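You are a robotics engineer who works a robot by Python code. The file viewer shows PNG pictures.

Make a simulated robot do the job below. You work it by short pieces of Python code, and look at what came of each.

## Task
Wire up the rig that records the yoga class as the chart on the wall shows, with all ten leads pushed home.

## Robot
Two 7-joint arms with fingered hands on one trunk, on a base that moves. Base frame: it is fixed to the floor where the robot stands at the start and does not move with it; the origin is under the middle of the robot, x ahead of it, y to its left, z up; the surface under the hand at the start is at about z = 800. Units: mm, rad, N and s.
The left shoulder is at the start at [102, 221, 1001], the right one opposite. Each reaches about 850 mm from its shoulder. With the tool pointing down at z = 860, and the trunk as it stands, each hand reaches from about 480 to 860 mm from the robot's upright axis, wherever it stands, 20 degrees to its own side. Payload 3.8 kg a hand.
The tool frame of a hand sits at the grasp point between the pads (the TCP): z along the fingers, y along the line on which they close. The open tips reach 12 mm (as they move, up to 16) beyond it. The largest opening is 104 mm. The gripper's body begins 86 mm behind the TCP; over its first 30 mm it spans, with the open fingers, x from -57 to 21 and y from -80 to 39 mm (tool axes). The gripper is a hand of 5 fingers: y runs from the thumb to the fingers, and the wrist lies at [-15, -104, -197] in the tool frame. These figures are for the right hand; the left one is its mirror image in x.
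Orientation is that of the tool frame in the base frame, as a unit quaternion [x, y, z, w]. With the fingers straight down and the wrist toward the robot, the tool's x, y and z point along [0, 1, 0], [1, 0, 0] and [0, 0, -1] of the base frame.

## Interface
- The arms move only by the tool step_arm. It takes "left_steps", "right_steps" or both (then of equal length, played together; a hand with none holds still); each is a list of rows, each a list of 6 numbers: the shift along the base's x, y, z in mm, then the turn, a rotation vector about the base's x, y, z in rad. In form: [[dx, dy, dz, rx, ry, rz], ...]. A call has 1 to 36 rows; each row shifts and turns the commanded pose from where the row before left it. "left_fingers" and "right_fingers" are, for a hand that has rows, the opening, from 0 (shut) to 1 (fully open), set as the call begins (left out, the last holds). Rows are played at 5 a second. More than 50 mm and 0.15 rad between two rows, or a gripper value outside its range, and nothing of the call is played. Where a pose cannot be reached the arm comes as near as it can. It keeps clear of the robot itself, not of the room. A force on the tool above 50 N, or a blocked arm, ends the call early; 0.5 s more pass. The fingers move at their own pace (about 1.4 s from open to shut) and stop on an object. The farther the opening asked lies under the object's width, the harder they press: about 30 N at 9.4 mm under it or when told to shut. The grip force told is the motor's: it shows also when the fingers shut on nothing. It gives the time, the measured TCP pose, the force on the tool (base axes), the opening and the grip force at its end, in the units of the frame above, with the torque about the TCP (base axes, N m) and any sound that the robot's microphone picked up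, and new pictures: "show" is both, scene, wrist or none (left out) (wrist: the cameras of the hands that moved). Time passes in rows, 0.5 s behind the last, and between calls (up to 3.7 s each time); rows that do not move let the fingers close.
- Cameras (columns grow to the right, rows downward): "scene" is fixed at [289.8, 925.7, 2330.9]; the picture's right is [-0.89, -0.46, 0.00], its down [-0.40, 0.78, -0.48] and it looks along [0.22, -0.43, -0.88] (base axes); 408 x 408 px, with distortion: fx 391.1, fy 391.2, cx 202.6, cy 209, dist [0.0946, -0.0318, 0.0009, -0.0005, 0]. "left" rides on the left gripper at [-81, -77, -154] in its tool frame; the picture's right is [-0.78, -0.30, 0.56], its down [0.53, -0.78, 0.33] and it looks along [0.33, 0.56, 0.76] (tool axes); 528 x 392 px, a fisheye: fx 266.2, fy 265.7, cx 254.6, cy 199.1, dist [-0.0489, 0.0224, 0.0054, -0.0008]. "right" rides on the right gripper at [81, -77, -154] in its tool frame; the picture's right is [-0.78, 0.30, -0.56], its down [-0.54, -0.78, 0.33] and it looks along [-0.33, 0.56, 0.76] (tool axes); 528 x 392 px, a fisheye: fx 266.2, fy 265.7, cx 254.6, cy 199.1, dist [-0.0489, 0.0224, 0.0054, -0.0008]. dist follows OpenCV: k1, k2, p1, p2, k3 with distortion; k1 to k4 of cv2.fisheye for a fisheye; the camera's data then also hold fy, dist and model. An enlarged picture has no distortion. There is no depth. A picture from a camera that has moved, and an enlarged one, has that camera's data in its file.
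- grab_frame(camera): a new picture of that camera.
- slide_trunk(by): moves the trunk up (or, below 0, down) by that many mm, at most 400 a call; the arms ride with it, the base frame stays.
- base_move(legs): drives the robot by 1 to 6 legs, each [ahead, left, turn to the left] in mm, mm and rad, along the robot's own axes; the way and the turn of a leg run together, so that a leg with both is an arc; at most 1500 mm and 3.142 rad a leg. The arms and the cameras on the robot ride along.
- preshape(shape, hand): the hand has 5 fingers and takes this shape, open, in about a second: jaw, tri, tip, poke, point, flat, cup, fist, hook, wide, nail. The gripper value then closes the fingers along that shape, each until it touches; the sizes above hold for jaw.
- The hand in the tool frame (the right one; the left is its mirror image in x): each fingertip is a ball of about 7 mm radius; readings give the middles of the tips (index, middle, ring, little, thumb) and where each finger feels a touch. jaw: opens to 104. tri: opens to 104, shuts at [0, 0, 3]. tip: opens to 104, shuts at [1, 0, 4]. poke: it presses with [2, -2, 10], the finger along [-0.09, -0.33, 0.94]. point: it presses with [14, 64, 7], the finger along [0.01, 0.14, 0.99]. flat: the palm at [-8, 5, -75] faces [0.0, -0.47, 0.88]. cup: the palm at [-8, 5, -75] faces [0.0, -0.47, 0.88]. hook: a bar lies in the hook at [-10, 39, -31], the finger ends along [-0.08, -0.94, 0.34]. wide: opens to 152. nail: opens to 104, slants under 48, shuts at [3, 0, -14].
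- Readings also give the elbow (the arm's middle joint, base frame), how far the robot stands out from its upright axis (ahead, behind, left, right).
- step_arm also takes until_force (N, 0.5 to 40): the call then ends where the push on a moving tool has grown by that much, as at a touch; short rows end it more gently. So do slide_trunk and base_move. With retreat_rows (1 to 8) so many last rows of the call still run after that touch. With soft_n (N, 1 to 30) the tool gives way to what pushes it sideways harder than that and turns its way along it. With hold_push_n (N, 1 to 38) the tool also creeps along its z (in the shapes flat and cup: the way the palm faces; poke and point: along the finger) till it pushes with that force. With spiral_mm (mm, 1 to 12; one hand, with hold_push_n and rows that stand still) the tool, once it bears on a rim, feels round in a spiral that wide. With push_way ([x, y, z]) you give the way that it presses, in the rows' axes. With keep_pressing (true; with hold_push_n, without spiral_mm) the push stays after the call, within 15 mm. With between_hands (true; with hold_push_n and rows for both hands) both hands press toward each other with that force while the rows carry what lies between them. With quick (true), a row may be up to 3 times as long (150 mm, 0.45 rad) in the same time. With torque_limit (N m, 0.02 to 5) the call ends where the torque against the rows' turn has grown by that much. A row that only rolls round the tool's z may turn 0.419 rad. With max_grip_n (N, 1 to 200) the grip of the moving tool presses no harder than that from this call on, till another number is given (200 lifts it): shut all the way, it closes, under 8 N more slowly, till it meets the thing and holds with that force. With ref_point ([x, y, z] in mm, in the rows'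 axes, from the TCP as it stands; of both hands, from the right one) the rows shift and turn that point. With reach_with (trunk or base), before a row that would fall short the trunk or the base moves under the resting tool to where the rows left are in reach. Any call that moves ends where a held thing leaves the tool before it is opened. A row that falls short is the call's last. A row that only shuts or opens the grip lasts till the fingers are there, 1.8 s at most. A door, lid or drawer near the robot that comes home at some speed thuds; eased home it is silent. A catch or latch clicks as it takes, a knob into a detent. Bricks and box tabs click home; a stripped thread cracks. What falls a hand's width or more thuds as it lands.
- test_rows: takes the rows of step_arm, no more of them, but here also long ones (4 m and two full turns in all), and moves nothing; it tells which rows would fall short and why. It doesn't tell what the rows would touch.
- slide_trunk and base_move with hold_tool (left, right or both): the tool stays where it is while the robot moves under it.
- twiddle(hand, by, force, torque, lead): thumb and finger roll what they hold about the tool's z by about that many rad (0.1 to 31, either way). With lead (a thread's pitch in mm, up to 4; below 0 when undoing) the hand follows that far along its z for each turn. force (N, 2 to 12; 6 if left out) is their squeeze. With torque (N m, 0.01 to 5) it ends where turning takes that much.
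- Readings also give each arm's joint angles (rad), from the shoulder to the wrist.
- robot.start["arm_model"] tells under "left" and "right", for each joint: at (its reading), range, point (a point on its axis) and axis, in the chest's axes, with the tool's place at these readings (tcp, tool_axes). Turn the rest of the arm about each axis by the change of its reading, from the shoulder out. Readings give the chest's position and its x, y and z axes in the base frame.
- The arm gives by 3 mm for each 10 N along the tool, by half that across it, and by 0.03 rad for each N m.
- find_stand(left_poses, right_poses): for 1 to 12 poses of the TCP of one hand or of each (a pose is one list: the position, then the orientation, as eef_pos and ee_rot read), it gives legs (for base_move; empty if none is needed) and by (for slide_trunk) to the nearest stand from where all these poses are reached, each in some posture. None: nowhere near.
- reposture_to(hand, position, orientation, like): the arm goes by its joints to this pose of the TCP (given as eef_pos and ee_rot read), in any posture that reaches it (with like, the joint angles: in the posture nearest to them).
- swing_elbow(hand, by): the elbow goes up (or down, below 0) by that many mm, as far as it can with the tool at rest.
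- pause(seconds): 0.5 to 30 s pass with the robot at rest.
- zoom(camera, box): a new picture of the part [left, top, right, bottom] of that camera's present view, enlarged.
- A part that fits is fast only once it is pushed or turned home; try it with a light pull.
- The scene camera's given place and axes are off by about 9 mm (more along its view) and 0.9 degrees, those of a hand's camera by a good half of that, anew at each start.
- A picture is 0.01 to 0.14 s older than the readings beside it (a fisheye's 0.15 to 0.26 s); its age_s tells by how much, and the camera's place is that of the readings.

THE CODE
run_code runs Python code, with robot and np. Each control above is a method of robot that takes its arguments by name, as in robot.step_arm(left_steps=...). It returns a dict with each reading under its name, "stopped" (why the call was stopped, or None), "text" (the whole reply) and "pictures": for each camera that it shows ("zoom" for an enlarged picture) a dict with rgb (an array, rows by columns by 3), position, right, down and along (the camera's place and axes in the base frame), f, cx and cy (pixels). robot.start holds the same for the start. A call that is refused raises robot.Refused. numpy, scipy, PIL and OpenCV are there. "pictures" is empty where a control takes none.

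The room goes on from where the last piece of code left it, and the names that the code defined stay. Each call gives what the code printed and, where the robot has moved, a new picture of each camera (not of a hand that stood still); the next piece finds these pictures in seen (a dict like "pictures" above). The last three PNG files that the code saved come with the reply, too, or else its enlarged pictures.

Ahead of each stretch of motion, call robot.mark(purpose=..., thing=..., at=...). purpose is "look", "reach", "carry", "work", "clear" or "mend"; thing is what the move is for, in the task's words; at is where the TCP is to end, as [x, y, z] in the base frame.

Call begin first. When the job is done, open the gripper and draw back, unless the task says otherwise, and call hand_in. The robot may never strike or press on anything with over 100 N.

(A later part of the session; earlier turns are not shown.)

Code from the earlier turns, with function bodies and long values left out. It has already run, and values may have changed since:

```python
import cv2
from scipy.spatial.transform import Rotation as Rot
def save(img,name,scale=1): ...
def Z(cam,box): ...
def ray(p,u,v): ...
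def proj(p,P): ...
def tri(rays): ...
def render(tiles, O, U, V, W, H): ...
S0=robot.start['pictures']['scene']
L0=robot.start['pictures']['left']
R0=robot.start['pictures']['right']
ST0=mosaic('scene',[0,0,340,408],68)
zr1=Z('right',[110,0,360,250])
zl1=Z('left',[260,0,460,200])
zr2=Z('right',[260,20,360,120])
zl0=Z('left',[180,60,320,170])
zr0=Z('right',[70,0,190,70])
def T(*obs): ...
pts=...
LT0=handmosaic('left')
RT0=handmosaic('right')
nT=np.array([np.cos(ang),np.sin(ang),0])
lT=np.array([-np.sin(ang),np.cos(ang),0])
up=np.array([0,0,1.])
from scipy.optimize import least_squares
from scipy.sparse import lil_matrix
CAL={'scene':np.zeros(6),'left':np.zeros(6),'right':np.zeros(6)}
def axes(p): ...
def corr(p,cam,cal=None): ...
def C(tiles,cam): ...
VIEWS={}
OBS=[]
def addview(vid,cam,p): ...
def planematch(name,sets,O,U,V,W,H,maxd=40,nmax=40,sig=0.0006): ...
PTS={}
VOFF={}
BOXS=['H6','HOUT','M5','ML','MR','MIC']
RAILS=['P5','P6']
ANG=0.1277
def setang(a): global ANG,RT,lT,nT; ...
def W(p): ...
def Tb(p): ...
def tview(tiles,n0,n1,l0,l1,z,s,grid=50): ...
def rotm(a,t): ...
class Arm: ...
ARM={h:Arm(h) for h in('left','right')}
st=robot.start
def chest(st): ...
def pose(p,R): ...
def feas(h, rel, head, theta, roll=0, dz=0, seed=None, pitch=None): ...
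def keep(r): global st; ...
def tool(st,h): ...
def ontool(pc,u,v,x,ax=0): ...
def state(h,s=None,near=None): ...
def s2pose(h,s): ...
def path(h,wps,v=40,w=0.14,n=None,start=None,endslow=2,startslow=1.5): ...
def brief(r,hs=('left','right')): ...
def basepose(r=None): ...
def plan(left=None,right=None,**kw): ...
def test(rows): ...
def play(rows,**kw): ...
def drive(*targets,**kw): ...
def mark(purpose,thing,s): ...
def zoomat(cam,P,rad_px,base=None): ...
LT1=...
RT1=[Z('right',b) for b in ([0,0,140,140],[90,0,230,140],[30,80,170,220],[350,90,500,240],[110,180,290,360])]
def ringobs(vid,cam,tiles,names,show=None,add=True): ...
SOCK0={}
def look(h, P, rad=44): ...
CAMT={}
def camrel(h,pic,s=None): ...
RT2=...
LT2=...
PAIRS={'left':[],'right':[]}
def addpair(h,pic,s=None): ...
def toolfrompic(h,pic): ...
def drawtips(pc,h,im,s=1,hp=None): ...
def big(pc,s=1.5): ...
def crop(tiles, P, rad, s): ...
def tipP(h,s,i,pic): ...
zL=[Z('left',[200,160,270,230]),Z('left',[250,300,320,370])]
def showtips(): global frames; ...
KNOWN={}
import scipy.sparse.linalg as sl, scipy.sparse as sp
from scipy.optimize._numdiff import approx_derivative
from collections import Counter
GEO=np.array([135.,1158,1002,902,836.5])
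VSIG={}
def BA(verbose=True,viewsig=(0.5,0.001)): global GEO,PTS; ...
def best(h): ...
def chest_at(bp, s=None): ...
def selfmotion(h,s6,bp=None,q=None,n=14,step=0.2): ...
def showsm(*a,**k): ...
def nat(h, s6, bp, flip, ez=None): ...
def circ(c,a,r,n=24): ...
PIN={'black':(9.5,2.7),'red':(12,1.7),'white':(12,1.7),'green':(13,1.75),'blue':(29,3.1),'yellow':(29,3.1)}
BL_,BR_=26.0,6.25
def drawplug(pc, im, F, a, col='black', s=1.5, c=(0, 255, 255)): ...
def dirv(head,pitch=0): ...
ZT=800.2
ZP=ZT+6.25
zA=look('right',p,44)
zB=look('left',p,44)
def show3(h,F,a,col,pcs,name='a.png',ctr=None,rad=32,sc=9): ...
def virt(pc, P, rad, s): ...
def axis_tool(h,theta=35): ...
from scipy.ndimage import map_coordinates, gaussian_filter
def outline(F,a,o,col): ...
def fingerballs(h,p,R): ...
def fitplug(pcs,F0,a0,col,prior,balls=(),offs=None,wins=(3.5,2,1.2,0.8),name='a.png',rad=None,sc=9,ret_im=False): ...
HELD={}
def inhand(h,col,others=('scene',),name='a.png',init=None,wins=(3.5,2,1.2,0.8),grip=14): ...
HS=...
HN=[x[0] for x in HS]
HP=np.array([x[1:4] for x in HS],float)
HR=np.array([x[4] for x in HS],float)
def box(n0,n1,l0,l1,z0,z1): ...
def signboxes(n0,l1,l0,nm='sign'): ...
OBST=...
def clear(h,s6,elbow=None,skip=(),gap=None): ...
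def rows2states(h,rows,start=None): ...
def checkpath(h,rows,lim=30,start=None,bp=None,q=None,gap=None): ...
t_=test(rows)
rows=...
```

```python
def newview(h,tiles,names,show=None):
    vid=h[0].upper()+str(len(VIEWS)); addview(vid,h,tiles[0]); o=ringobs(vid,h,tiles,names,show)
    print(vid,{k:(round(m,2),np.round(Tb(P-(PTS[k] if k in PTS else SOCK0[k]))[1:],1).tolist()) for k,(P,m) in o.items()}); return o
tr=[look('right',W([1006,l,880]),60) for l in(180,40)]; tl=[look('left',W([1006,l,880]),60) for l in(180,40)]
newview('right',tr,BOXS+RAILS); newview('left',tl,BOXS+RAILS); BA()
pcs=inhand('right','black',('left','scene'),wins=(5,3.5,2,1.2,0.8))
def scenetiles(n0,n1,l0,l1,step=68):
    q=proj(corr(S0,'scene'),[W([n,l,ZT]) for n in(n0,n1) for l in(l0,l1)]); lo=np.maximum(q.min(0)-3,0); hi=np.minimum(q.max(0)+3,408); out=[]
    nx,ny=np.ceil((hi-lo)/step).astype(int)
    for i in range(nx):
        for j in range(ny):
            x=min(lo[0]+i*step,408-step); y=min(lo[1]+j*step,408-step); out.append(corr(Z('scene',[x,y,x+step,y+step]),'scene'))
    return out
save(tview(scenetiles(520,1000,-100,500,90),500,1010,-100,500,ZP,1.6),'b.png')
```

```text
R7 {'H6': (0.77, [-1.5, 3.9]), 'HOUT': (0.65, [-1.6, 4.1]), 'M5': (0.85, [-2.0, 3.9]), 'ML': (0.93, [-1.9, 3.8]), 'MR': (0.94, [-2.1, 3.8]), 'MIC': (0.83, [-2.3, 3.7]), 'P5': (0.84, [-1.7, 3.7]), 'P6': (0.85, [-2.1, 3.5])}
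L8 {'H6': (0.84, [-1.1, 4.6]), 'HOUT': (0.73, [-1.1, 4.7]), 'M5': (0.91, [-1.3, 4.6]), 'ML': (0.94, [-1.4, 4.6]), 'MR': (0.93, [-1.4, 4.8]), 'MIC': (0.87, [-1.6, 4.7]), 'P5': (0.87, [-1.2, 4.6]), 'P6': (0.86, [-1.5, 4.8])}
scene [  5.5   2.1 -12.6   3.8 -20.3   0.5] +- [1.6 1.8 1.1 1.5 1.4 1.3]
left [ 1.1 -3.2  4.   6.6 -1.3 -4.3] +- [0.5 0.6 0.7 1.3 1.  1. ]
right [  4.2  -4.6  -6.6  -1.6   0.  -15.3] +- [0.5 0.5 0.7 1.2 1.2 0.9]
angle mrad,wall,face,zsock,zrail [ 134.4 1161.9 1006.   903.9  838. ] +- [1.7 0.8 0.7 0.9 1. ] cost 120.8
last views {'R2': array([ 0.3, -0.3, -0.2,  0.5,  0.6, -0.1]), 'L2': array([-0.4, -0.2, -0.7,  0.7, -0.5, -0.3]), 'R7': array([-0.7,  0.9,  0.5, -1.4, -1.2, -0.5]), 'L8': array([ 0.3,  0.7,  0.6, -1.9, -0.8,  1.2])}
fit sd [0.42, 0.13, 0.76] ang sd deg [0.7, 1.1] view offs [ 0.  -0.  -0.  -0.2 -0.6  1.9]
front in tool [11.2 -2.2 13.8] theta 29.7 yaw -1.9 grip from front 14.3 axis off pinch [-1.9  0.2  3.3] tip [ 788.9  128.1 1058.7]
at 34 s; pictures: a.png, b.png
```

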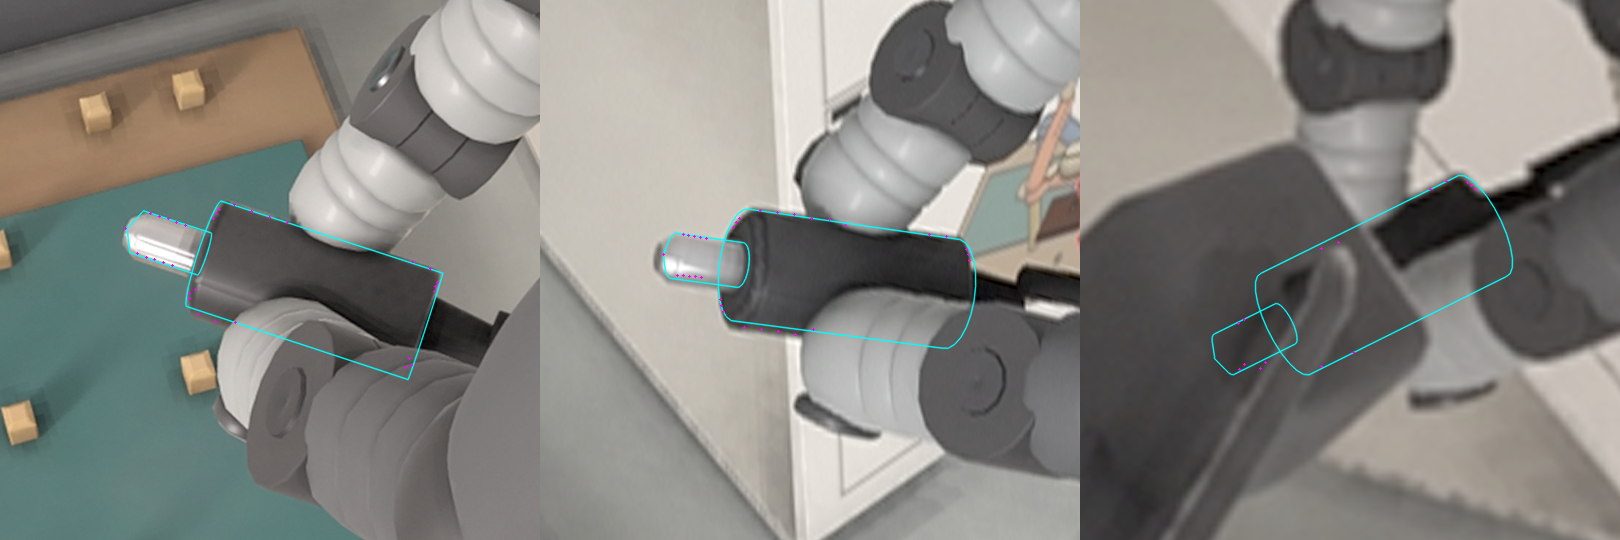

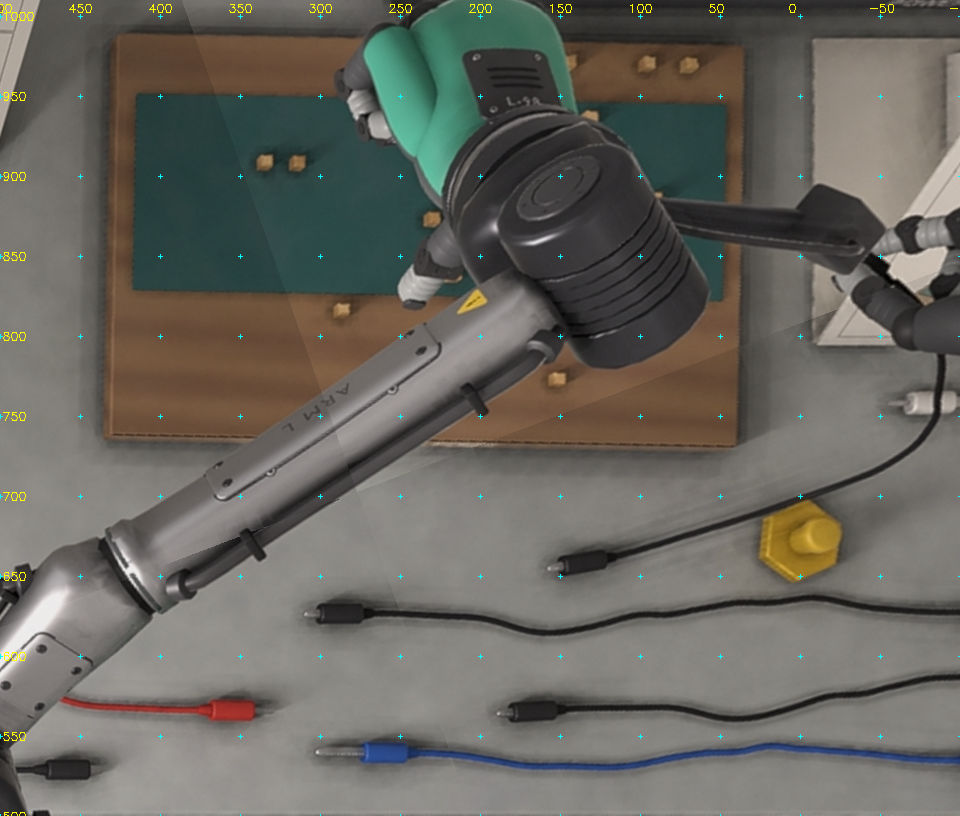

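```python
STANDS=[dict(piv=np.zeros(3),d=np.zeros(3),prev=None),dict(piv=np.array([177.3,561.8,0]),d=np.zeros(3)),dict(piv=np.r_[st['robot x, y, heading'][:2],0],d=np.zeros(3))]
VST={'S':0,'L0':0,'R0':0,'L1':1,'R1':1,'R2':1,'L2':1,'R7':2,'L8':2}
def o2w(k=None):
    s=STANDS[-1 if k is None else k]; R=rotm(up,s['d'][2]); return R,s['piv']-R@s['piv']+np.r_[s['d'][:2],0]
for t_ in LT0+RT0+[L0,R0,zl0,zr0,zl1,zr1,zr2]: t_['stand']=0
for t_ in LT1+RT1+LT2+RT2+[zA,zB]+zL: t_['stand']=1
for t_ in tr+tl: t_['stand']=2
def Z(cam,box):
    p=robot.zoom(camera=cam,box=[int(b) for b in box])['pictures']['zoom']; p['stand']=len(STANDS)-1; return p
def corr(p,cam,cal=None):
    c=CAL[cam]; M=axes(p); q=dict(p); pos=np.array(p['position'],float)+M@c[:3]; M2=M@Rot.from_rotvec(c[3:]).as_matrix()
    if cam!='scene' and 'stand' in p:
        R,t=o2w(p['stand']); pos=R@pos+t; M2=R@M2
    q['position']=pos; q['right'],q['down'],q['along']=M2.T; q['raw']=p; q['cam']=cam
    return q
def tool_o(s,h): return np.array(s[h+'_eef_pos']),Rot.from_quat(s[h+'_ee_rot']).as_matrix()
def tool(s,h):
    p,Rm=tool_o(s,h)
    if 'time' not in s: return p,Rm
    R,t=o2w(); return R@p+t,R@Rm
def toolfrompic(h,pic):
    pic=pic.get('raw',pic); Rm=axes(pic)@CAMT[h][1].T; R,t=o2w(pic.get('stand')); return R@(pic['position']-Rm@CAMT[h][0])+t,R@Rm
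def addpair(h,pic,s=None):
    p,R=tool_o(s or st,h); PAIRS[h].append((R.T@(pic['position']-p),R.T@axes(pic)))
    F=np.diag([-1.,1,1]); allp=PAIRS['right']+[(F@a,F@M@F) for a,M in PAIRS['left']]
    t=np.mean([a for a,M in allp],0); M=Rot.from_matrix([M for a,M in allp]).mean().as_matrix()
    CAMT['right']=(t,M); CAMT['left']=(F@t,F@M@F)
def addview(vid,cam,p): VIEWS[vid]=(cam,np.array(p['position'],float),axes(p)); VST[vid]=0 if cam=='scene' else p['stand']
def basew(r=None):
    x,y,a=(r or st)['robot x, y, heading']; R,t=o2w(); p=R@[x,y,0]+t; return p[0],p[1],a+STANDS[-1]['d'][2]
def basepose(r=None):
    x,y,a=basew(r); p=Tb([x,y,0]); return np.array([p[0],p[1],np.degrees(a-ANG)])
def chest(s):
    R,t=o2w(); return R@np.array(s['chest position'])+t,R@np.array(s['chest axes']).T
def chest_at(bp,s=None):
    s=s or st; cp,cR=chest(s); x,y,a=basew(s); Rb=rotm(up,a); rel=Rb.T@(cp-[x,y,0]); relR=Rb.T@cR
    R2=rotm(up,ANG+np.radians(bp[2] if len(bp)>2 else 0)); return W([bp[0],bp[1],0])+R2@rel,R2@relR
def newstand(r):
    R,t=o2w(); piv=np.r_[r['robot x, y, heading'][:2],0]; d=np.r_[(R@piv+t-piv)[:2],STANDS[-1]['d'][2]]; STANDS.append(dict(piv=piv,d=d))
def drive(*targets,**kw):
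    x,y,a=basew(); legs=[]
    for tg in targets:
        P=W([tg[0],tg[1],0]); a2=ANG+np.radians(tg[2] if len(tg)>2 else 0); da=a2-a; d=P[:2]-[x,y]
        if abs(da)<0.012: da=0.0
        am=a+da/2; k=1 if abs(da)<1e-6 else (da/2)/np.sin(da/2)
        legs.append([float(k*(d[0]*np.cos(am)+d[1]*np.sin(am))),float(k*(-d[0]*np.sin(am)+d[1]*np.cos(am))),float(da)]); x,y,a=P[0],P[1],a+da
    r=keep(robot.base_move(legs=legs,**kw)); newstand(r); brief(r); return r
def orows(rows):
    R=o2w()[0].T; return {k:[list(map(float,np.r_[R@np.array(x[:3]),R@np.array(x[3:])])) for x in v] for k,v in rows.items()}
def test(rows):
    r=robot.test_rows(**orows(rows)); print('test',[len(v) for v in rows.values()],[l for l in r['text'].split('\n') if 'fingertips' not in l]); return 'every row is in reach' in r['text']
def play(rows,**kw):
    r=keep(robot.step_arm(**orows(rows),**kw)); brief(r,[k.split('_')[0] for k in rows]); return r
def brief(r,hs=('left','right')):
    o=f"t={r['time']} stopped={r['stopped']} base={basepose(r)}"
    for h in hs: o+=f"\n {h} {state(h,r)} F={Tb(r.get(h+'_mean force',r[h+'_force']))} gap={r[h+'_finger_gap']} grip={r[h+'_finger_force']} q={np.round(r[h+'_joint angles'],2).tolist()}"
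    for k in r:
        if k not in robot.start and 'mean force' not in k and 'joints allow' not in k: o+=f"\n {k}: {r[k]}"
    ex=[l for l in r['text'].split('\n') if l.split(':')[0] not in r and l.strip() and not l.startswith('stopped')]
    if ex: o+='\n '+' | '.join(ex)
    print(o)
KST={k:(1 if i<6 else 0) for i,k in enumerate(KNOWN)}
def BA(verbose=True,viewsig=(0.5,0.001)):
    global PTS,GEO
    cn=Counter(o[1] for o in OBS); pids=[p for p in cn if cn[p]>=2 or p in KNOWN or p in BOXS+RAILS]; pi={p:i for i,p in enumerate(pids)}
    obs=[o for o in OBS if o[1] in pi]; cams=['scene','left','right']; vids=list(VIEWS); vi={v:i for i,v in enumerate(vids)}
    oc=np.array([cams.index(VIEWS[o[0]][0]) for o in obs]); ov=np.array([vi[o[0]] for o in obs]); op=np.array([pi[o[1]] for o in obs]); os_=np.array([VST[o[0]] for o in obs])
    pos=np.array([VIEWS[o[0]][1] for o in obs]); M=np.array([VIEWS[o[0]][2] for o in obs]); D=np.array([o[2] for o in obs]); sg=np.array([o[3] for o in obs])
    e1=np.cross(D,[0,1,0]);e1/=np.linalg.norm(e1,axis=1)[:,None];e2=np.cross(D,e1)
    P0=[PTS[p] if p in PTS else KNOWN[p][0] if p in KNOWN else SOCK0[p] if p in SOCK0 else tri([(VIEWS[o[0]][1],VIEWS[o[0]][2]@o[2]) for o in obs if o[1]==p])[0] for p in pids]
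    nv=len(vids); ns=len(STANDS); s0=18+6*nv; n0=s0+3*ns+5; sc=np.array([1,1,1,1e-3,1e-3,1e-3]); ss=np.array([1,1,1e-3]); piv=np.array([s['piv'] for s in STANDS])
    x0=np.concatenate([CAL[c]/sc for c in cams]+[VOFF.get(v,np.zeros(6))/sc for v in vids]+[s['d']/ss for s in STANDS]+[GEO,np.ravel(P0)])
    fl=[pi[p] for p in pids if p.startswith('floor')]; ch=[pi[p] for p in pids if p.startswith('chart')]
    sk=[pi[p] for p in pids if p in BOXS]; sk2=[pi[p] for p in pids if p in RAILS]; kn=[pi[p] for p in pids if p in KNOWN]
    KP=np.array([KNOWN[p][0] for p in pids if p in KNOWN]); KS=np.array([KNOWN[p][1] for p in pids if p in KNOWN]); ks=np.array([KST[p] for p in pids if p in KNOWN])
    VS=np.array([[VSIG.get(v,viewsig)[0]]*3+[VSIG.get(v,viewsig)[1]]*3 for v in vids])
    def w2o(P,d,k):
        X=P-piv[k]; X=X-np.c_[d[k,:2],np.zeros(len(k))]; c,s=np.cos(d[k,2]),np.sin(d[k,2]); return np.c_[c*X[:,0]+s*X[:,1],-s*X[:,0]+c*X[:,1],X[:,2]]+piv[k]
    def geo(x):
        c=x[:18].reshape(3,6)*sc; v=x[18:s0].reshape(nv,6)*sc; P=x[n0:].reshape(-1,3); d=x[s0:s0+3*ns].reshape(ns,3)*ss
        t=c[oc,:3]+v[ov,:3]; R=Rot.from_rotvec(c[oc,3:]+v[ov,3:]).as_matrix()
        X=np.einsum('nji,nj->ni',M,w2o(P[op],d,os_)-pos)-t; X=np.einsum('nji,nj->ni',R,X); X/=np.linalg.norm(X,axis=1)[:,None]
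        return c,v,P,d,np.stack([(X*e1).sum(1),(X*e2).sum(1)],1)
    def f(x):
        c,v,P,d,r=geo(x); a,dw,dr,zs,zr=x[n0-5:n0]; n=np.array([np.cos(a/1e3),np.sin(a/1e3),0])
        r=r/sg[:,None]; rn=np.linalg.norm(r,axis=1,keepdims=True)+1e-9; r=r*np.sqrt(2*4*(np.sqrt(1+rn**2/4)-1)+1e-18)/rn
        return np.concatenate([r.ravel(),c[0]/[5,5,7,.009,.009,.009],c[1]/[3,3,4,.006,.006,.006],c[2]/[3,3,4,.006,.006,.006],(v/VS).ravel(),d[0]/[.01,.01,1e-5],(np.diff(d,axis=0)/[4,4,.005]).ravel(),
             (P[fl,2]-3)/15,(P[ch]@n-dw)/2,(P[sk+sk2]@n-dr)/0.3,(P[sk,2]-zs)/0.2,(P[sk2,2]-zr)/0.2,((w2o(P[kn],d,ks)-KP)/KS[:,None]).ravel()])
    m=len(f(x0)); S=lil_matrix((m,len(x0)),dtype=int)
    for i in range(len(obs)):
        S[2*i:2*i+2,list(range(6*oc[i],6*oc[i]+6))+list(range(18+6*ov[i],24+6*ov[i]))+list(range(n0+3*op[i],n0+3*op[i]+3))+list(range(s0+3*os_[i],s0+3*os_[i]+3))]=1
    k=2*len(obs)
    for j in range(s0+3*ns):
        S[k+j,j]=1
        if j>=s0+3: S[k+j,j-3]=1
    k+=s0+3*ns
    for j in fl+ch+sk+sk2+sk+sk2: S[k,n0+3*j:n0+3*j+3]=1; S[k,n0-5:n0]=1; k+=1
    for j,kk in zip(np.repeat(kn,3),np.repeat(ks,3)): S[k,n0+3*j:n0+3*j+3]=1; S[k,s0+3*kk:s0+3*kk+3]=1; k+=1
    x=x0; S=S.tocsr()
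    for it in range(15):
        J=approx_derivative(f,x,sparsity=S,method='2-point',abs_step=1e-4); r=f(x)
        Hs=(J.T@J+1e-6*sp.eye(len(x))).tocsc(); dx=-sl.spsolve(Hs,J.T@r); x=x+dx
        if np.abs(dx).max()<0.02: break
    c,v,P,d,r=geo(x)
    for i,k in enumerate(cams): CAL[k]=c[i]
    for i,k in enumerate(vids): VOFF[k]=v[i]
    for i,s in enumerate(STANDS): s['d']=d[i].copy()
    PTS={p:P[i] for p,i in pi.items()}; GEO=x[n0-5:n0].copy()
    sd=np.sqrt(np.diag(np.linalg.inv(Hs.toarray())))
    if verbose:
        for i,k in enumerate(cams): print(k,c[i]/sc,'+-',sd[6*i:6*i+6])
    print('GEO',GEO,'cost',round(float((f(x)**2).sum()),1),'stands',[(d[i]/ss).round(1).tolist() for i in range(max(1,ns-2),ns)],'+-',sd[n0-8:n0-5],'last views',{k:(v[i]/sc).round(1).tolist() for i,k in list(enumerate(vids))[-2:]})
    return GEO
BA()
# tie this stand to far features too
tr2=[Z('right',b) for b in ([180,0,290,110],[270,0,380,110],[285,95,375,185],[365,95,455,185])]
planematch('chartc',{'S':C(ST0,'scene'),'R7':C(tr2,'right')},W([1160,120,1230]),-lT/1.5,-up/1.5,720,300,30)
planematch('signc',{'S':C(ST0,'scene'),'R7':C(tr2,'right')},W([943,-12,1062]),-lT/1.5,(-0.5*nT-0.866*up)/1.5,610,200,30)
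BA()
```

```text
scene [  2.7   2.2 -15.1   4.  -19.7   3.4] +- [2.  1.9 2.4 1.5 1.5 1.8]
left [ 0.9 -3.1  3.8  9.2 -0.8 -2.4] +- [0.6 0.6 0.7 1.6 1.1 1.3]
right [  4.3  -4.4  -6.7  -2.    2.1 -12.7] +- [0.6 0.5 0.7 1.4 1.4 1.4]
GEO [ 132.1 1164.1 1008.3  903.5  837.5] cost 97.7 stands [[3.5, 1.2, 0.4], [1.5, 0.8, 1.7]] +- [1.1 1.7 2. ] last views {'R7': [-0.1, 0.4, 0.5, -0.4, -0.0, -0.2], 'L8': [0.4, 0.3, 0.4, -1.0, -0.3, 1.1]}
chartc {'R7': (505, 32)}
signc {'R7': (260, 25)}
scene [  3.    2.6 -15.3   4.4 -20.    4.3] +- [1.9 1.8 2.4 1.5 1.5 1.7]
left [ 1.  -2.8  3.9 10.1 -0.7 -2.1] +- [0.5 0.6 0.7 1.5 1.1 1.2]
right [  4.1  -4.2  -6.6  -2.1   3.  -12.1] +- [0.6 0.5 0.7 1.3 1.3 1.3]
GEO [ 131.7 1164.1 1008.7  903.7  837.8] cost 105.3 stands [[4.1, 1.0, 0.6], [2.9, 0.1, 2.4]] +- [1.  1.3 1.5] last views {'R7': [-0.1, 0.5, 0.9, -0.8, -0.0, -0.3], 'L8': [0.5, 0.5, 0.4, -1.3, -0.0, 1.4]}
at 34 s; pictures: 161_zoom.png, 162_zoom.png, 163_zoom.png
```

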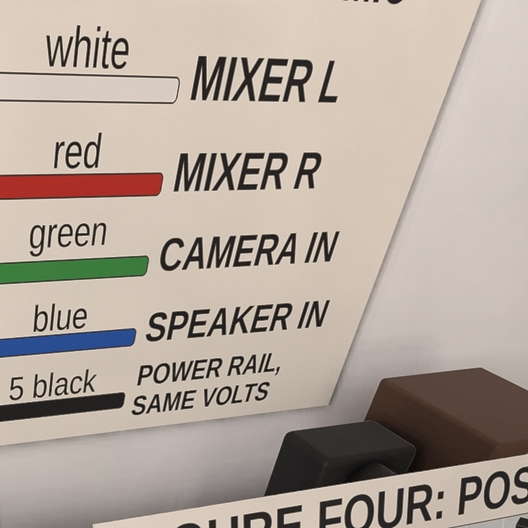

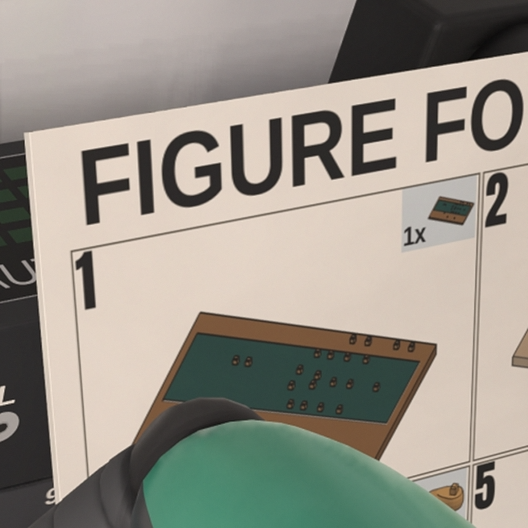

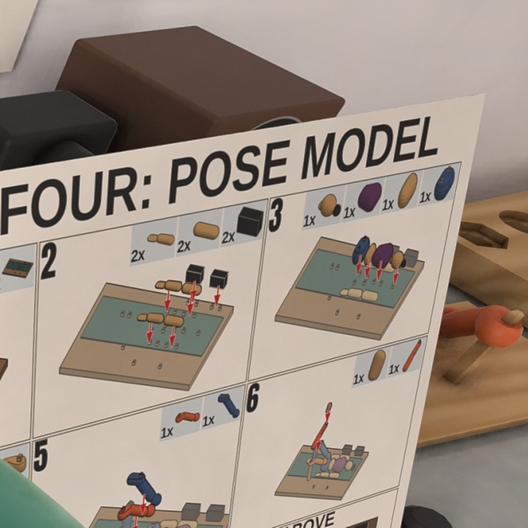

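```python
setang(GEO[0]/1e3)
def report_static():
    for k in ['sign TL','sign TR','sign BL','base RL','board RR']:
        P,e=tri([ray(corr(p,'scene' if p['rgb'].shape[0]==408 else 'left' if p['position'][1]>0 else 'right'),(u+.5)/s-.5,(v+.5)/s-.5) for p,u,v,s in pts[k]]); print(k,Tb(P),e)
    print({k:Tb(PTS[k]).round(1).tolist() for k in BOXS+RAILS})
report_static()
rows=plan(right=[[860,80,960,15,35,-12],[930,44,870,0,35,-12],[968,30,842,0,35,-12]],left=[[800,400,980,-90,42,0]],v=35)
checkpath('right',rows['right_steps']);checkpath('left',rows['left_steps'],gap=104)
if test(rows):
    mark('carry','black lead',[968,30,842]); r=play(rows,left_fingers=0.30)
    tr=[look('right',PTS['P6'],60),look('right',PTS['ML'],70)]; tl=[look('left',W([1008,l,870]),44) for l in(190,90,20)]
    newview('right',tr,['P6','MR','ML','M5','P5','MIC'],'b.png'); newview('left',tl,BOXS+RAILS,'c.png')
    pcs=inhand('right','black',('left','scene'),wins=(5,3.5,2,1.2,0.8))
```

```text
sign TL [ 947.4   -9.3 1064. ] [1.1, 1.0, 1.9]
sign TR [ 944.9 -427.1 1067.6] [0.3, 0.3]
sign BL [798.1  -9.9 803. ] [0.4, 0.6, 0.9]
base RL [987.7  -8.  801.6] [1.9, 1.9]
board RR [977.1  43.3 817.3] [0.6, 0.9, 0.8]
{'H6': [1008.8, 225.3, 903.7], 'HOUT': [1008.7, 177.0, 903.7], 'M5': [1008.8, 119.0, 903.7], 'ML': [1008.7, 77.0, 903.7], 'MR': [1008.7, 34.8, 903.7], 'MIC': [1008.7, -19.4, 903.7], 'P5': [1008.8, 147.3, 837.8], 'P6': [1008.8, 26.9, 837.8]}
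right rows 12 joint margin -1.00 {'table': (29.6, 'ttip', 12), 'rig': (28.7, 'tip', 12), 'board': (12.6, 'ttip', 12), 'pegsR': (11.9, 'tIP', 12), 'pegs': (26.9, 't', 12), 'sign': (23.9, 'palm', 11)}
left rows 12 joint margin 0.39 {}
test [12, 12] ['every row is in reach']
t=36.7 stopped=stopped in row 11 (right hand): the held thing left the tool; the commanded pose is now the measured one base=[306.5 192.7   0.2]
 left [ 793.   404.5 1041.2  -90.    33.9   -0.4] F=[0.2 0.2 0.4] gap=32.7 grip=0.1 q=[1.68, 1.44, -1.59, 2.1, 1.55, -0.71, 0.86]
 right [917.7  45.9 888.8   0.4  35.2 -12.1] F=[0.7 0.4 0.1] gap=0.0 grip=18.1 q=[0.87, 0.18, -0.96, 1.33, -0.34, -1.86, 2.32]
 heard: thud
 stopped in row 11 (right hand): the held thing left the tool; the commanded pose is now the measured one
R9 {'P6': (0.85, [2.8, -3.5]), 'MR': (0.91, [2.7, -3.2]), 'ML': (0.92, [2.7, -3.3]), 'M5': (0.84, [2.8, -3.5]), 'P5': (0.0, [11.7, 11.7]), 'MIC': (0.86, [3.0, -3.1])}
L10 {'H6': (0.79, [0.1, -1.4]), 'HOUT': (0.65, [0.5, -1.1]), 'M5': (0.91, [0.2, -1.2]), 'ML': (0.94, [0.3, -1.1]), 'MR': (0.94, [0.6, -0.8]), 'MIC': (0.88, [0.9, -0.7]), 'P5': (0.85, [0.5, -0.8]), 'P6': (0.88, [0.8, -0.6])}
fit sd [0.29, 0.59, 0.87] ang sd deg [1.7, 2.1] view offs [ 0.  -0.  -0.5  0.7 -1.2  0.9]
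front in tool [17.4 -0.5 12.3] theta 49.0 yaw -2.7 grip from front 17.9 axis off pinch [ 5.2  0.5 -4.5] tip [949.1  47.4 886.8]
at 37 s; pictures: scene, right, left, b.png, c.png, a.png
```

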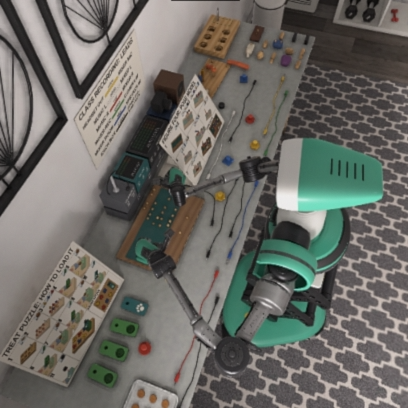

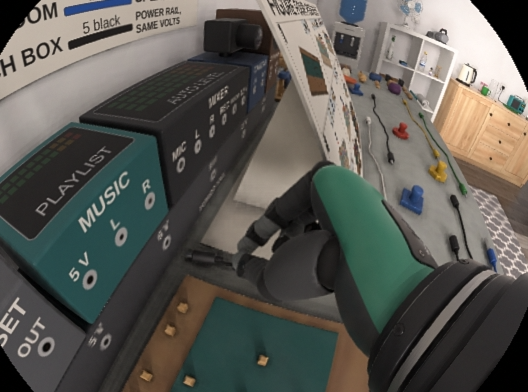

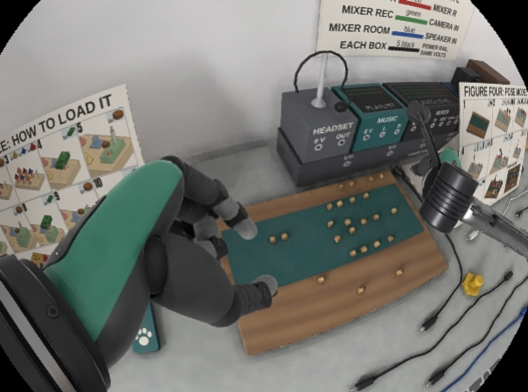

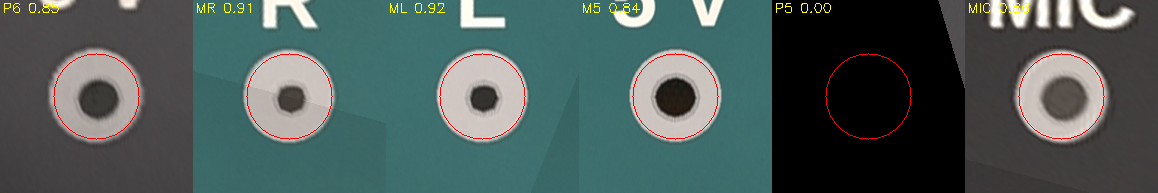

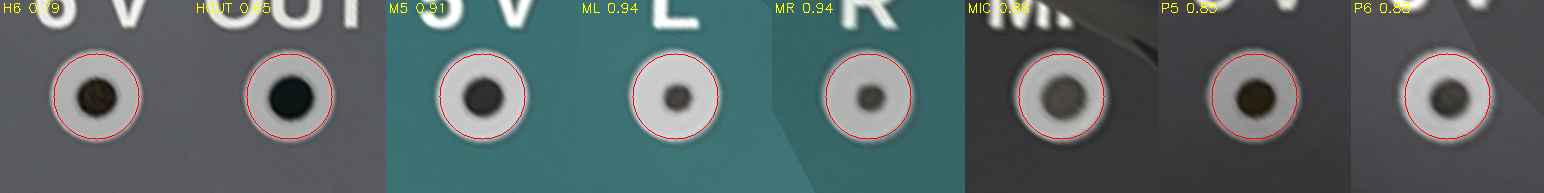

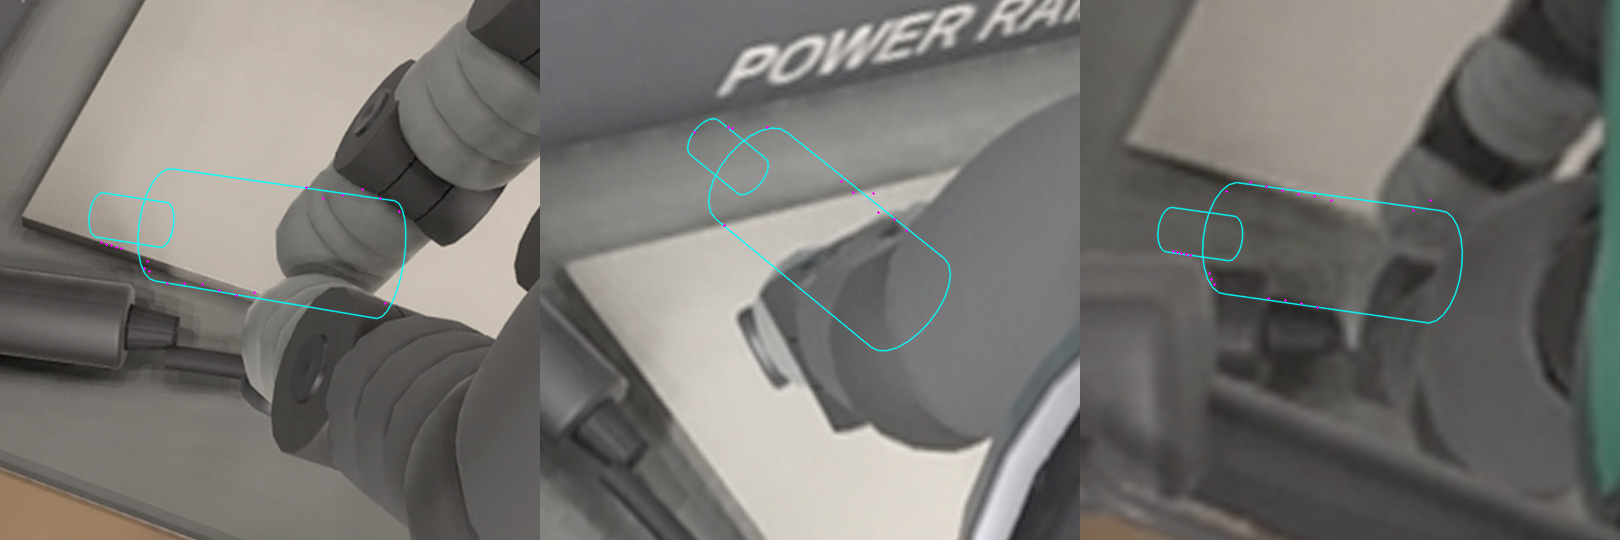

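```python
OBS[:]=[o for o in OBS if not(o[0]=='R9' and o[1]=='P5')]
BA()
tr3=[Z('right',b) for b in([165,215,255,305],[165,110,235,180],[205,85,275,155],[230,50,290,110],[195,130,265,200])]
save(np.hstack([tview(C(tr3,'right'),920,1015,-30,70,ZP+1,6,10),tview(C(tl,'left'),920,1015,-30,70,ZP+1,6,10)]),'a.png')
save(render(C(tr3+tr,'right'),W([1008.7,60,990]),-lT/2.6,-up/2.6,1400,500),'b.png')
tl3=[Z('left',b) for b in([400,230,528,358],[340,290,440,390])]
save(tview(C(tl3,'left'),520,860,-80,330,ZP,2.4,50),'c.png')
```

```text
scene [  1.7   1.3 -16.7   3.  -19.2   2.4] +- [1.8 1.8 2.  1.4 1.4 1.6]
left [ 0.6 -3.4  4.4  7.5 -0.9 -2.1] +- [0.5 0.5 0.7 1.3 1.  1.1]
right [  4.1  -5.1  -5.8  -3.3   1.  -13.2] +- [0.5 0.5 0.6 1.1 1.1 1.2]
GEO [ 132.8 1165.3 1009.3  901.7  835.7] cost 130.8 stands [[3.2, 1.6, 0.7], [2.7, 0.8, 1.1]] +- [0.8 1.2 1.4] last views {'R9': [0.1, -1.3, -0.1, 1.1, 0.3, 0.6], 'L10': [-0.4, -0.1, -0.2, 0.2, -0.3, -0.2]}
at 37 s; pictures: a.png, b.png, c.png
```

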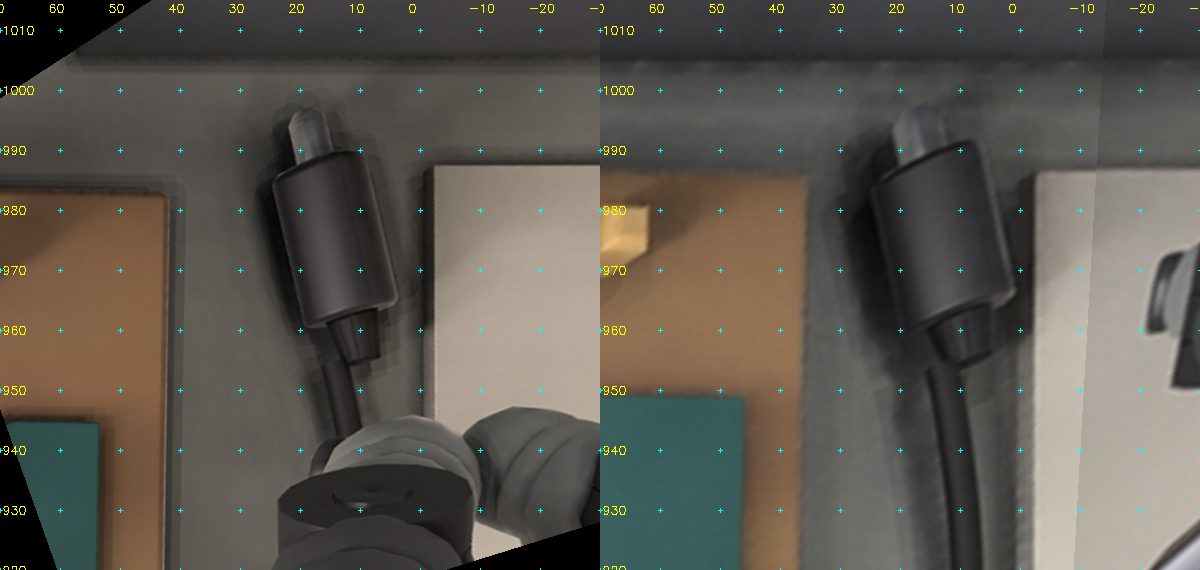

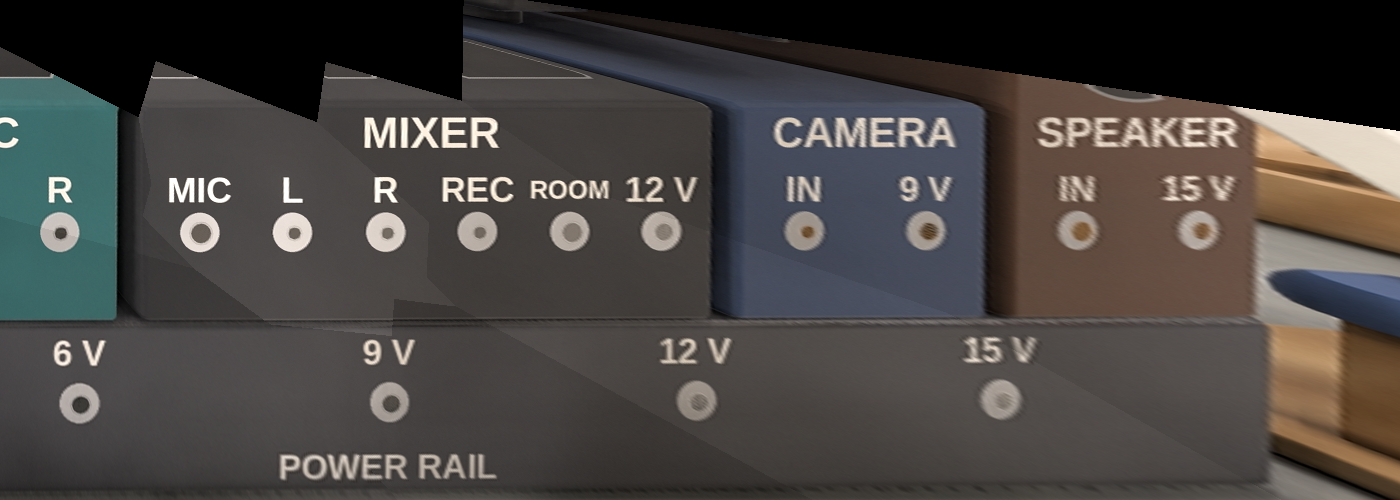

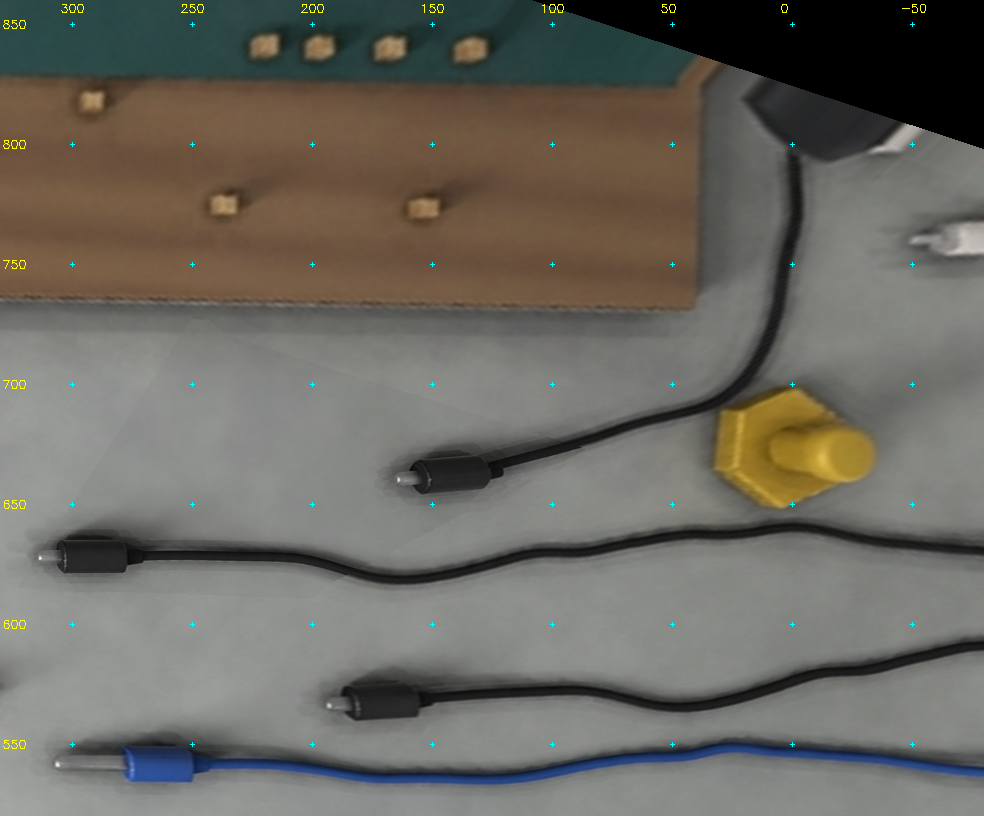

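```python
for k,l in dict(XL=-52.5,XR=-88,REC=-123.5,ROOM=-159,X12=-194,CIN=-249.5,C9=-296,SIN=-354,S15=-401).items(): SOCK0[k]=W([1009.3,l,901.7]); BOXS.append(k)
for k,l in dict(P9=-90,P12=-208,P15=-325).items(): SOCK0[k]=W([1009.3,l,835.7]); RAILS.append(k)
o=ringobs('R9','right',tr3+tr,BOXS[6:]+RAILS[2:]); print({k:round(v[1],2) for k,v in o.items()})
o=ringobs('S','scene',ST0,['XL','XR','P9']); o=ringobs('L10','left',tl,['XL']); BA(False); setang(GEO[0]/1e3); report_static()
OBST.update(signboxes(798,-6,-426)); OBST['rig']=box(1009,1130,-430,258,790,955)
OBST['speaker']=box(1009,1125,-425,-328,790,1036); OBST['cam']=box(1015,1100,-315,-230,790,1030); OBST['headset']=box(1015,1110,150,255,790,1090)
rows=plan(right=[[860,80,950,20,32,-8],[740,120,940,70,25,0],[663,137,880,100,20,0]]); checkpath('right',rows['right_steps'])
if test(rows):
    mark('mend','black lead',[663,137,880]); play(rows,right_fingers=0.25)
    r=keep(robot.preshape(shape='nail',hand='right')); print(r['right_fingertips'],r['right_finger_gap'])
```

```text
{'XL': 0.91, 'XR': 0.91, 'REC': 0.91, 'ROOM': 0.91, 'X12': 0.91, 'CIN': 0.9, 'C9': 0.87, 'SIN': 0.85, 'S15': 0.9, 'P9': 0.89, 'P12': 0.9, 'P15': 0.9}
GEO [ 133.  1165.4 1009.4  901.7  835.7] cost 132.5 stands [[3.2, 1.7, 0.7], [2.8, 1.0, 0.9]] +- [0.8 1.1 1.4] last views {'R9': [0.1, -1.4, -0.1, 1.2, 0.5, 0.7], 'L10': [-0.4, -0.1, -0.2, 0.2, -0.2, -0.2]}
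sign TL [ 948.2   -9.7 1062.6] [1.1, 0.9, 1.9]
sign TR [ 945.7 -428.1 1065.8] [0.4, 0.4]
sign BL [798.3 -10.  801.7] [0.4, 0.4, 0.7]
base RL [987.7  -7.8 800.6] [1.9, 1.9]
board RR [977.5  43.2 815.7] [0.7, 1.2, 1.0]
{'H6': [1009.5, 225.1, 901.8], 'HOUT': [1009.4, 176.8, 901.7], 'M5': [1009.4, 118.7, 901.7], 'ML': [1009.3, 76.6, 901.7], 'MR': [1009.4, 34.4, 901.7], 'MIC': [1009.4, -19.8, 901.7], 'XL': [1009.3, -55.5, 901.7], 'XR': [1009.3, -91.7, 901.6], 'REC': [1009.4, -127.6, 901.7], 'ROOM': [1009.4, -163.6, 901.7], 'X12': [1009.3, -199.2, 901.7], 'CIN': [1009.3, -255.4, 901.7], 'C9': [1009.3, -302.9, 901.7], 'SIN': [1009.4, -362.5, 901.7], 'S15': [1009.4, -410.0, 901.7], 'P5': [1009.4, 147.1, 835.7], 'P6': [1009.3, 26.7, 835.7], 'P9': [1009.3, -93.5, 835.7], 'P12': [1009.4, -213.6, 835.8], 'P15': [1009.5, -333.0, 835.8]}
right rows 15 joint margin 0.08 {'sign': (21.3, 'mPIP', 1)}
test [15] ['every row is in reach']
t=40.2 stopped=None base=[306.9 193.3  -0. ]
 right [664.6 138.4 881.8 100.3  19.9   0.1] F=[-0.   0.7 -0.3] gap=22.8 grip=0.0 q=[0.51, 1.0, -0.95, 2.42, 0.47, -1.09, 1.21]
[[-0.3, 57.6, 3.0], [-8.9, -3.1, -47.2], [-24.6, -7.2, -56.3], [-36.5, -8.0, -62.0], [-0.3, -59.5, 1.2]] 97.1
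at 41 s; pictures: scene, right
```

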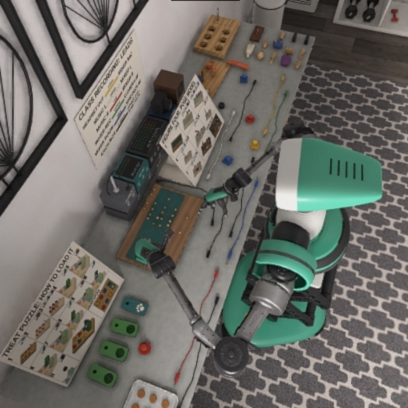

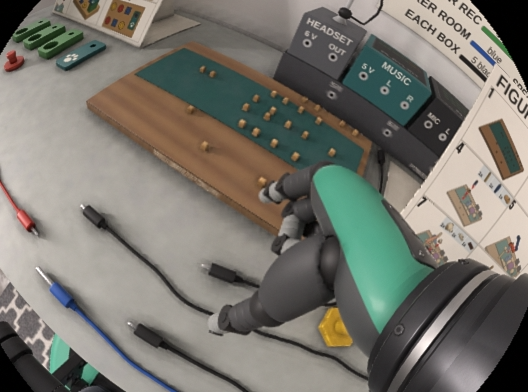

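```python
def fit_table(pcs,c,head,col,z=None,name='a.png',balls=(),wins=(6,4,2,1.2,0.8),zs=0.4):
    z=z or ZP; a0=dirv(head); F0=W([c[0],c[1],z])+13*a0
    F,a=fitplug(pcs,F0,a0,col,lambda F,a:np.array([((F-13*a)[2]-z)/zs,a[2]/(0.02 if zs<1 else 0.2)]),balls,name=name,wins=wins)
    m=Tb(F-13*a); ta=Tb(a); hd=np.degrees(np.arctan2(ta[1],ta[0])); hd=(hd-head+180)%360-180+head
    print('plug centre',m,'heading %.1f pitch %.1f'%(hd,np.degrees(np.arcsin(ta[2])))); return m,hd
ZT=800.1; ZP=ZT+6.2
zA=look('right',W([662,140,ZP]),44); m,hd=fit_table([corr(zA,'right'),corr(tl3[0],'left')],(662,139),100,'black',name='c.png')
rows=plan(right=[[m[0],m[1],835,hd,20,0]],v=20)
mark('reach','black lead',[m[0],m[1],806]); r=play(rows,right_fingers=0.24); print(r['right_fingertips'])
p,R=tool(st,'right'); zA=look('right',p,55); zB=look('left',p+[0,0,10],44); zS=zoomat('scene',p,34,S0)
ims=[]
for pc in (corr(zA,'right'),corr(zB,'left'),corr(zS,'scene')):
    vp=virt(pc,p+[0,0,12],42,7); im=(255*(vp['rgb']/255.)**0.7).astype(np.uint8); drawtips(vp,'right',im,1,(p,R)); ims.append(im)
save(np.hstack(ims),'a.png')
```

```text
fit sd [0.15, 0.1, 0.4] ang sd deg [0.4, 0.9] view offs [-0.  -0.   0.2 -0.7]
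plug centre [663.  144.1 806.6] heading 102.7 pitch 0.1
t=44.8 stopped=None base=[306.9 193.3  -0. ]
 right [664.1 143.9 834.2 102.7  19.9  -0.2] F=[ 0.1 -0.  -0.3] gap=30.6 grip=0.0 q=[0.45, 0.96, -1.01, 2.31, 0.39, -0.96, 1.16]
[[3.0, 20.2, -14.5], [-9.0, -4.1, -47.1], [-24.6, -7.2, -56.3], [-36.5, -8.0, -62.0], [2.7, -23.9, -14.8]]
at 45 s; pictures: scene, right, c.png, a.png
```

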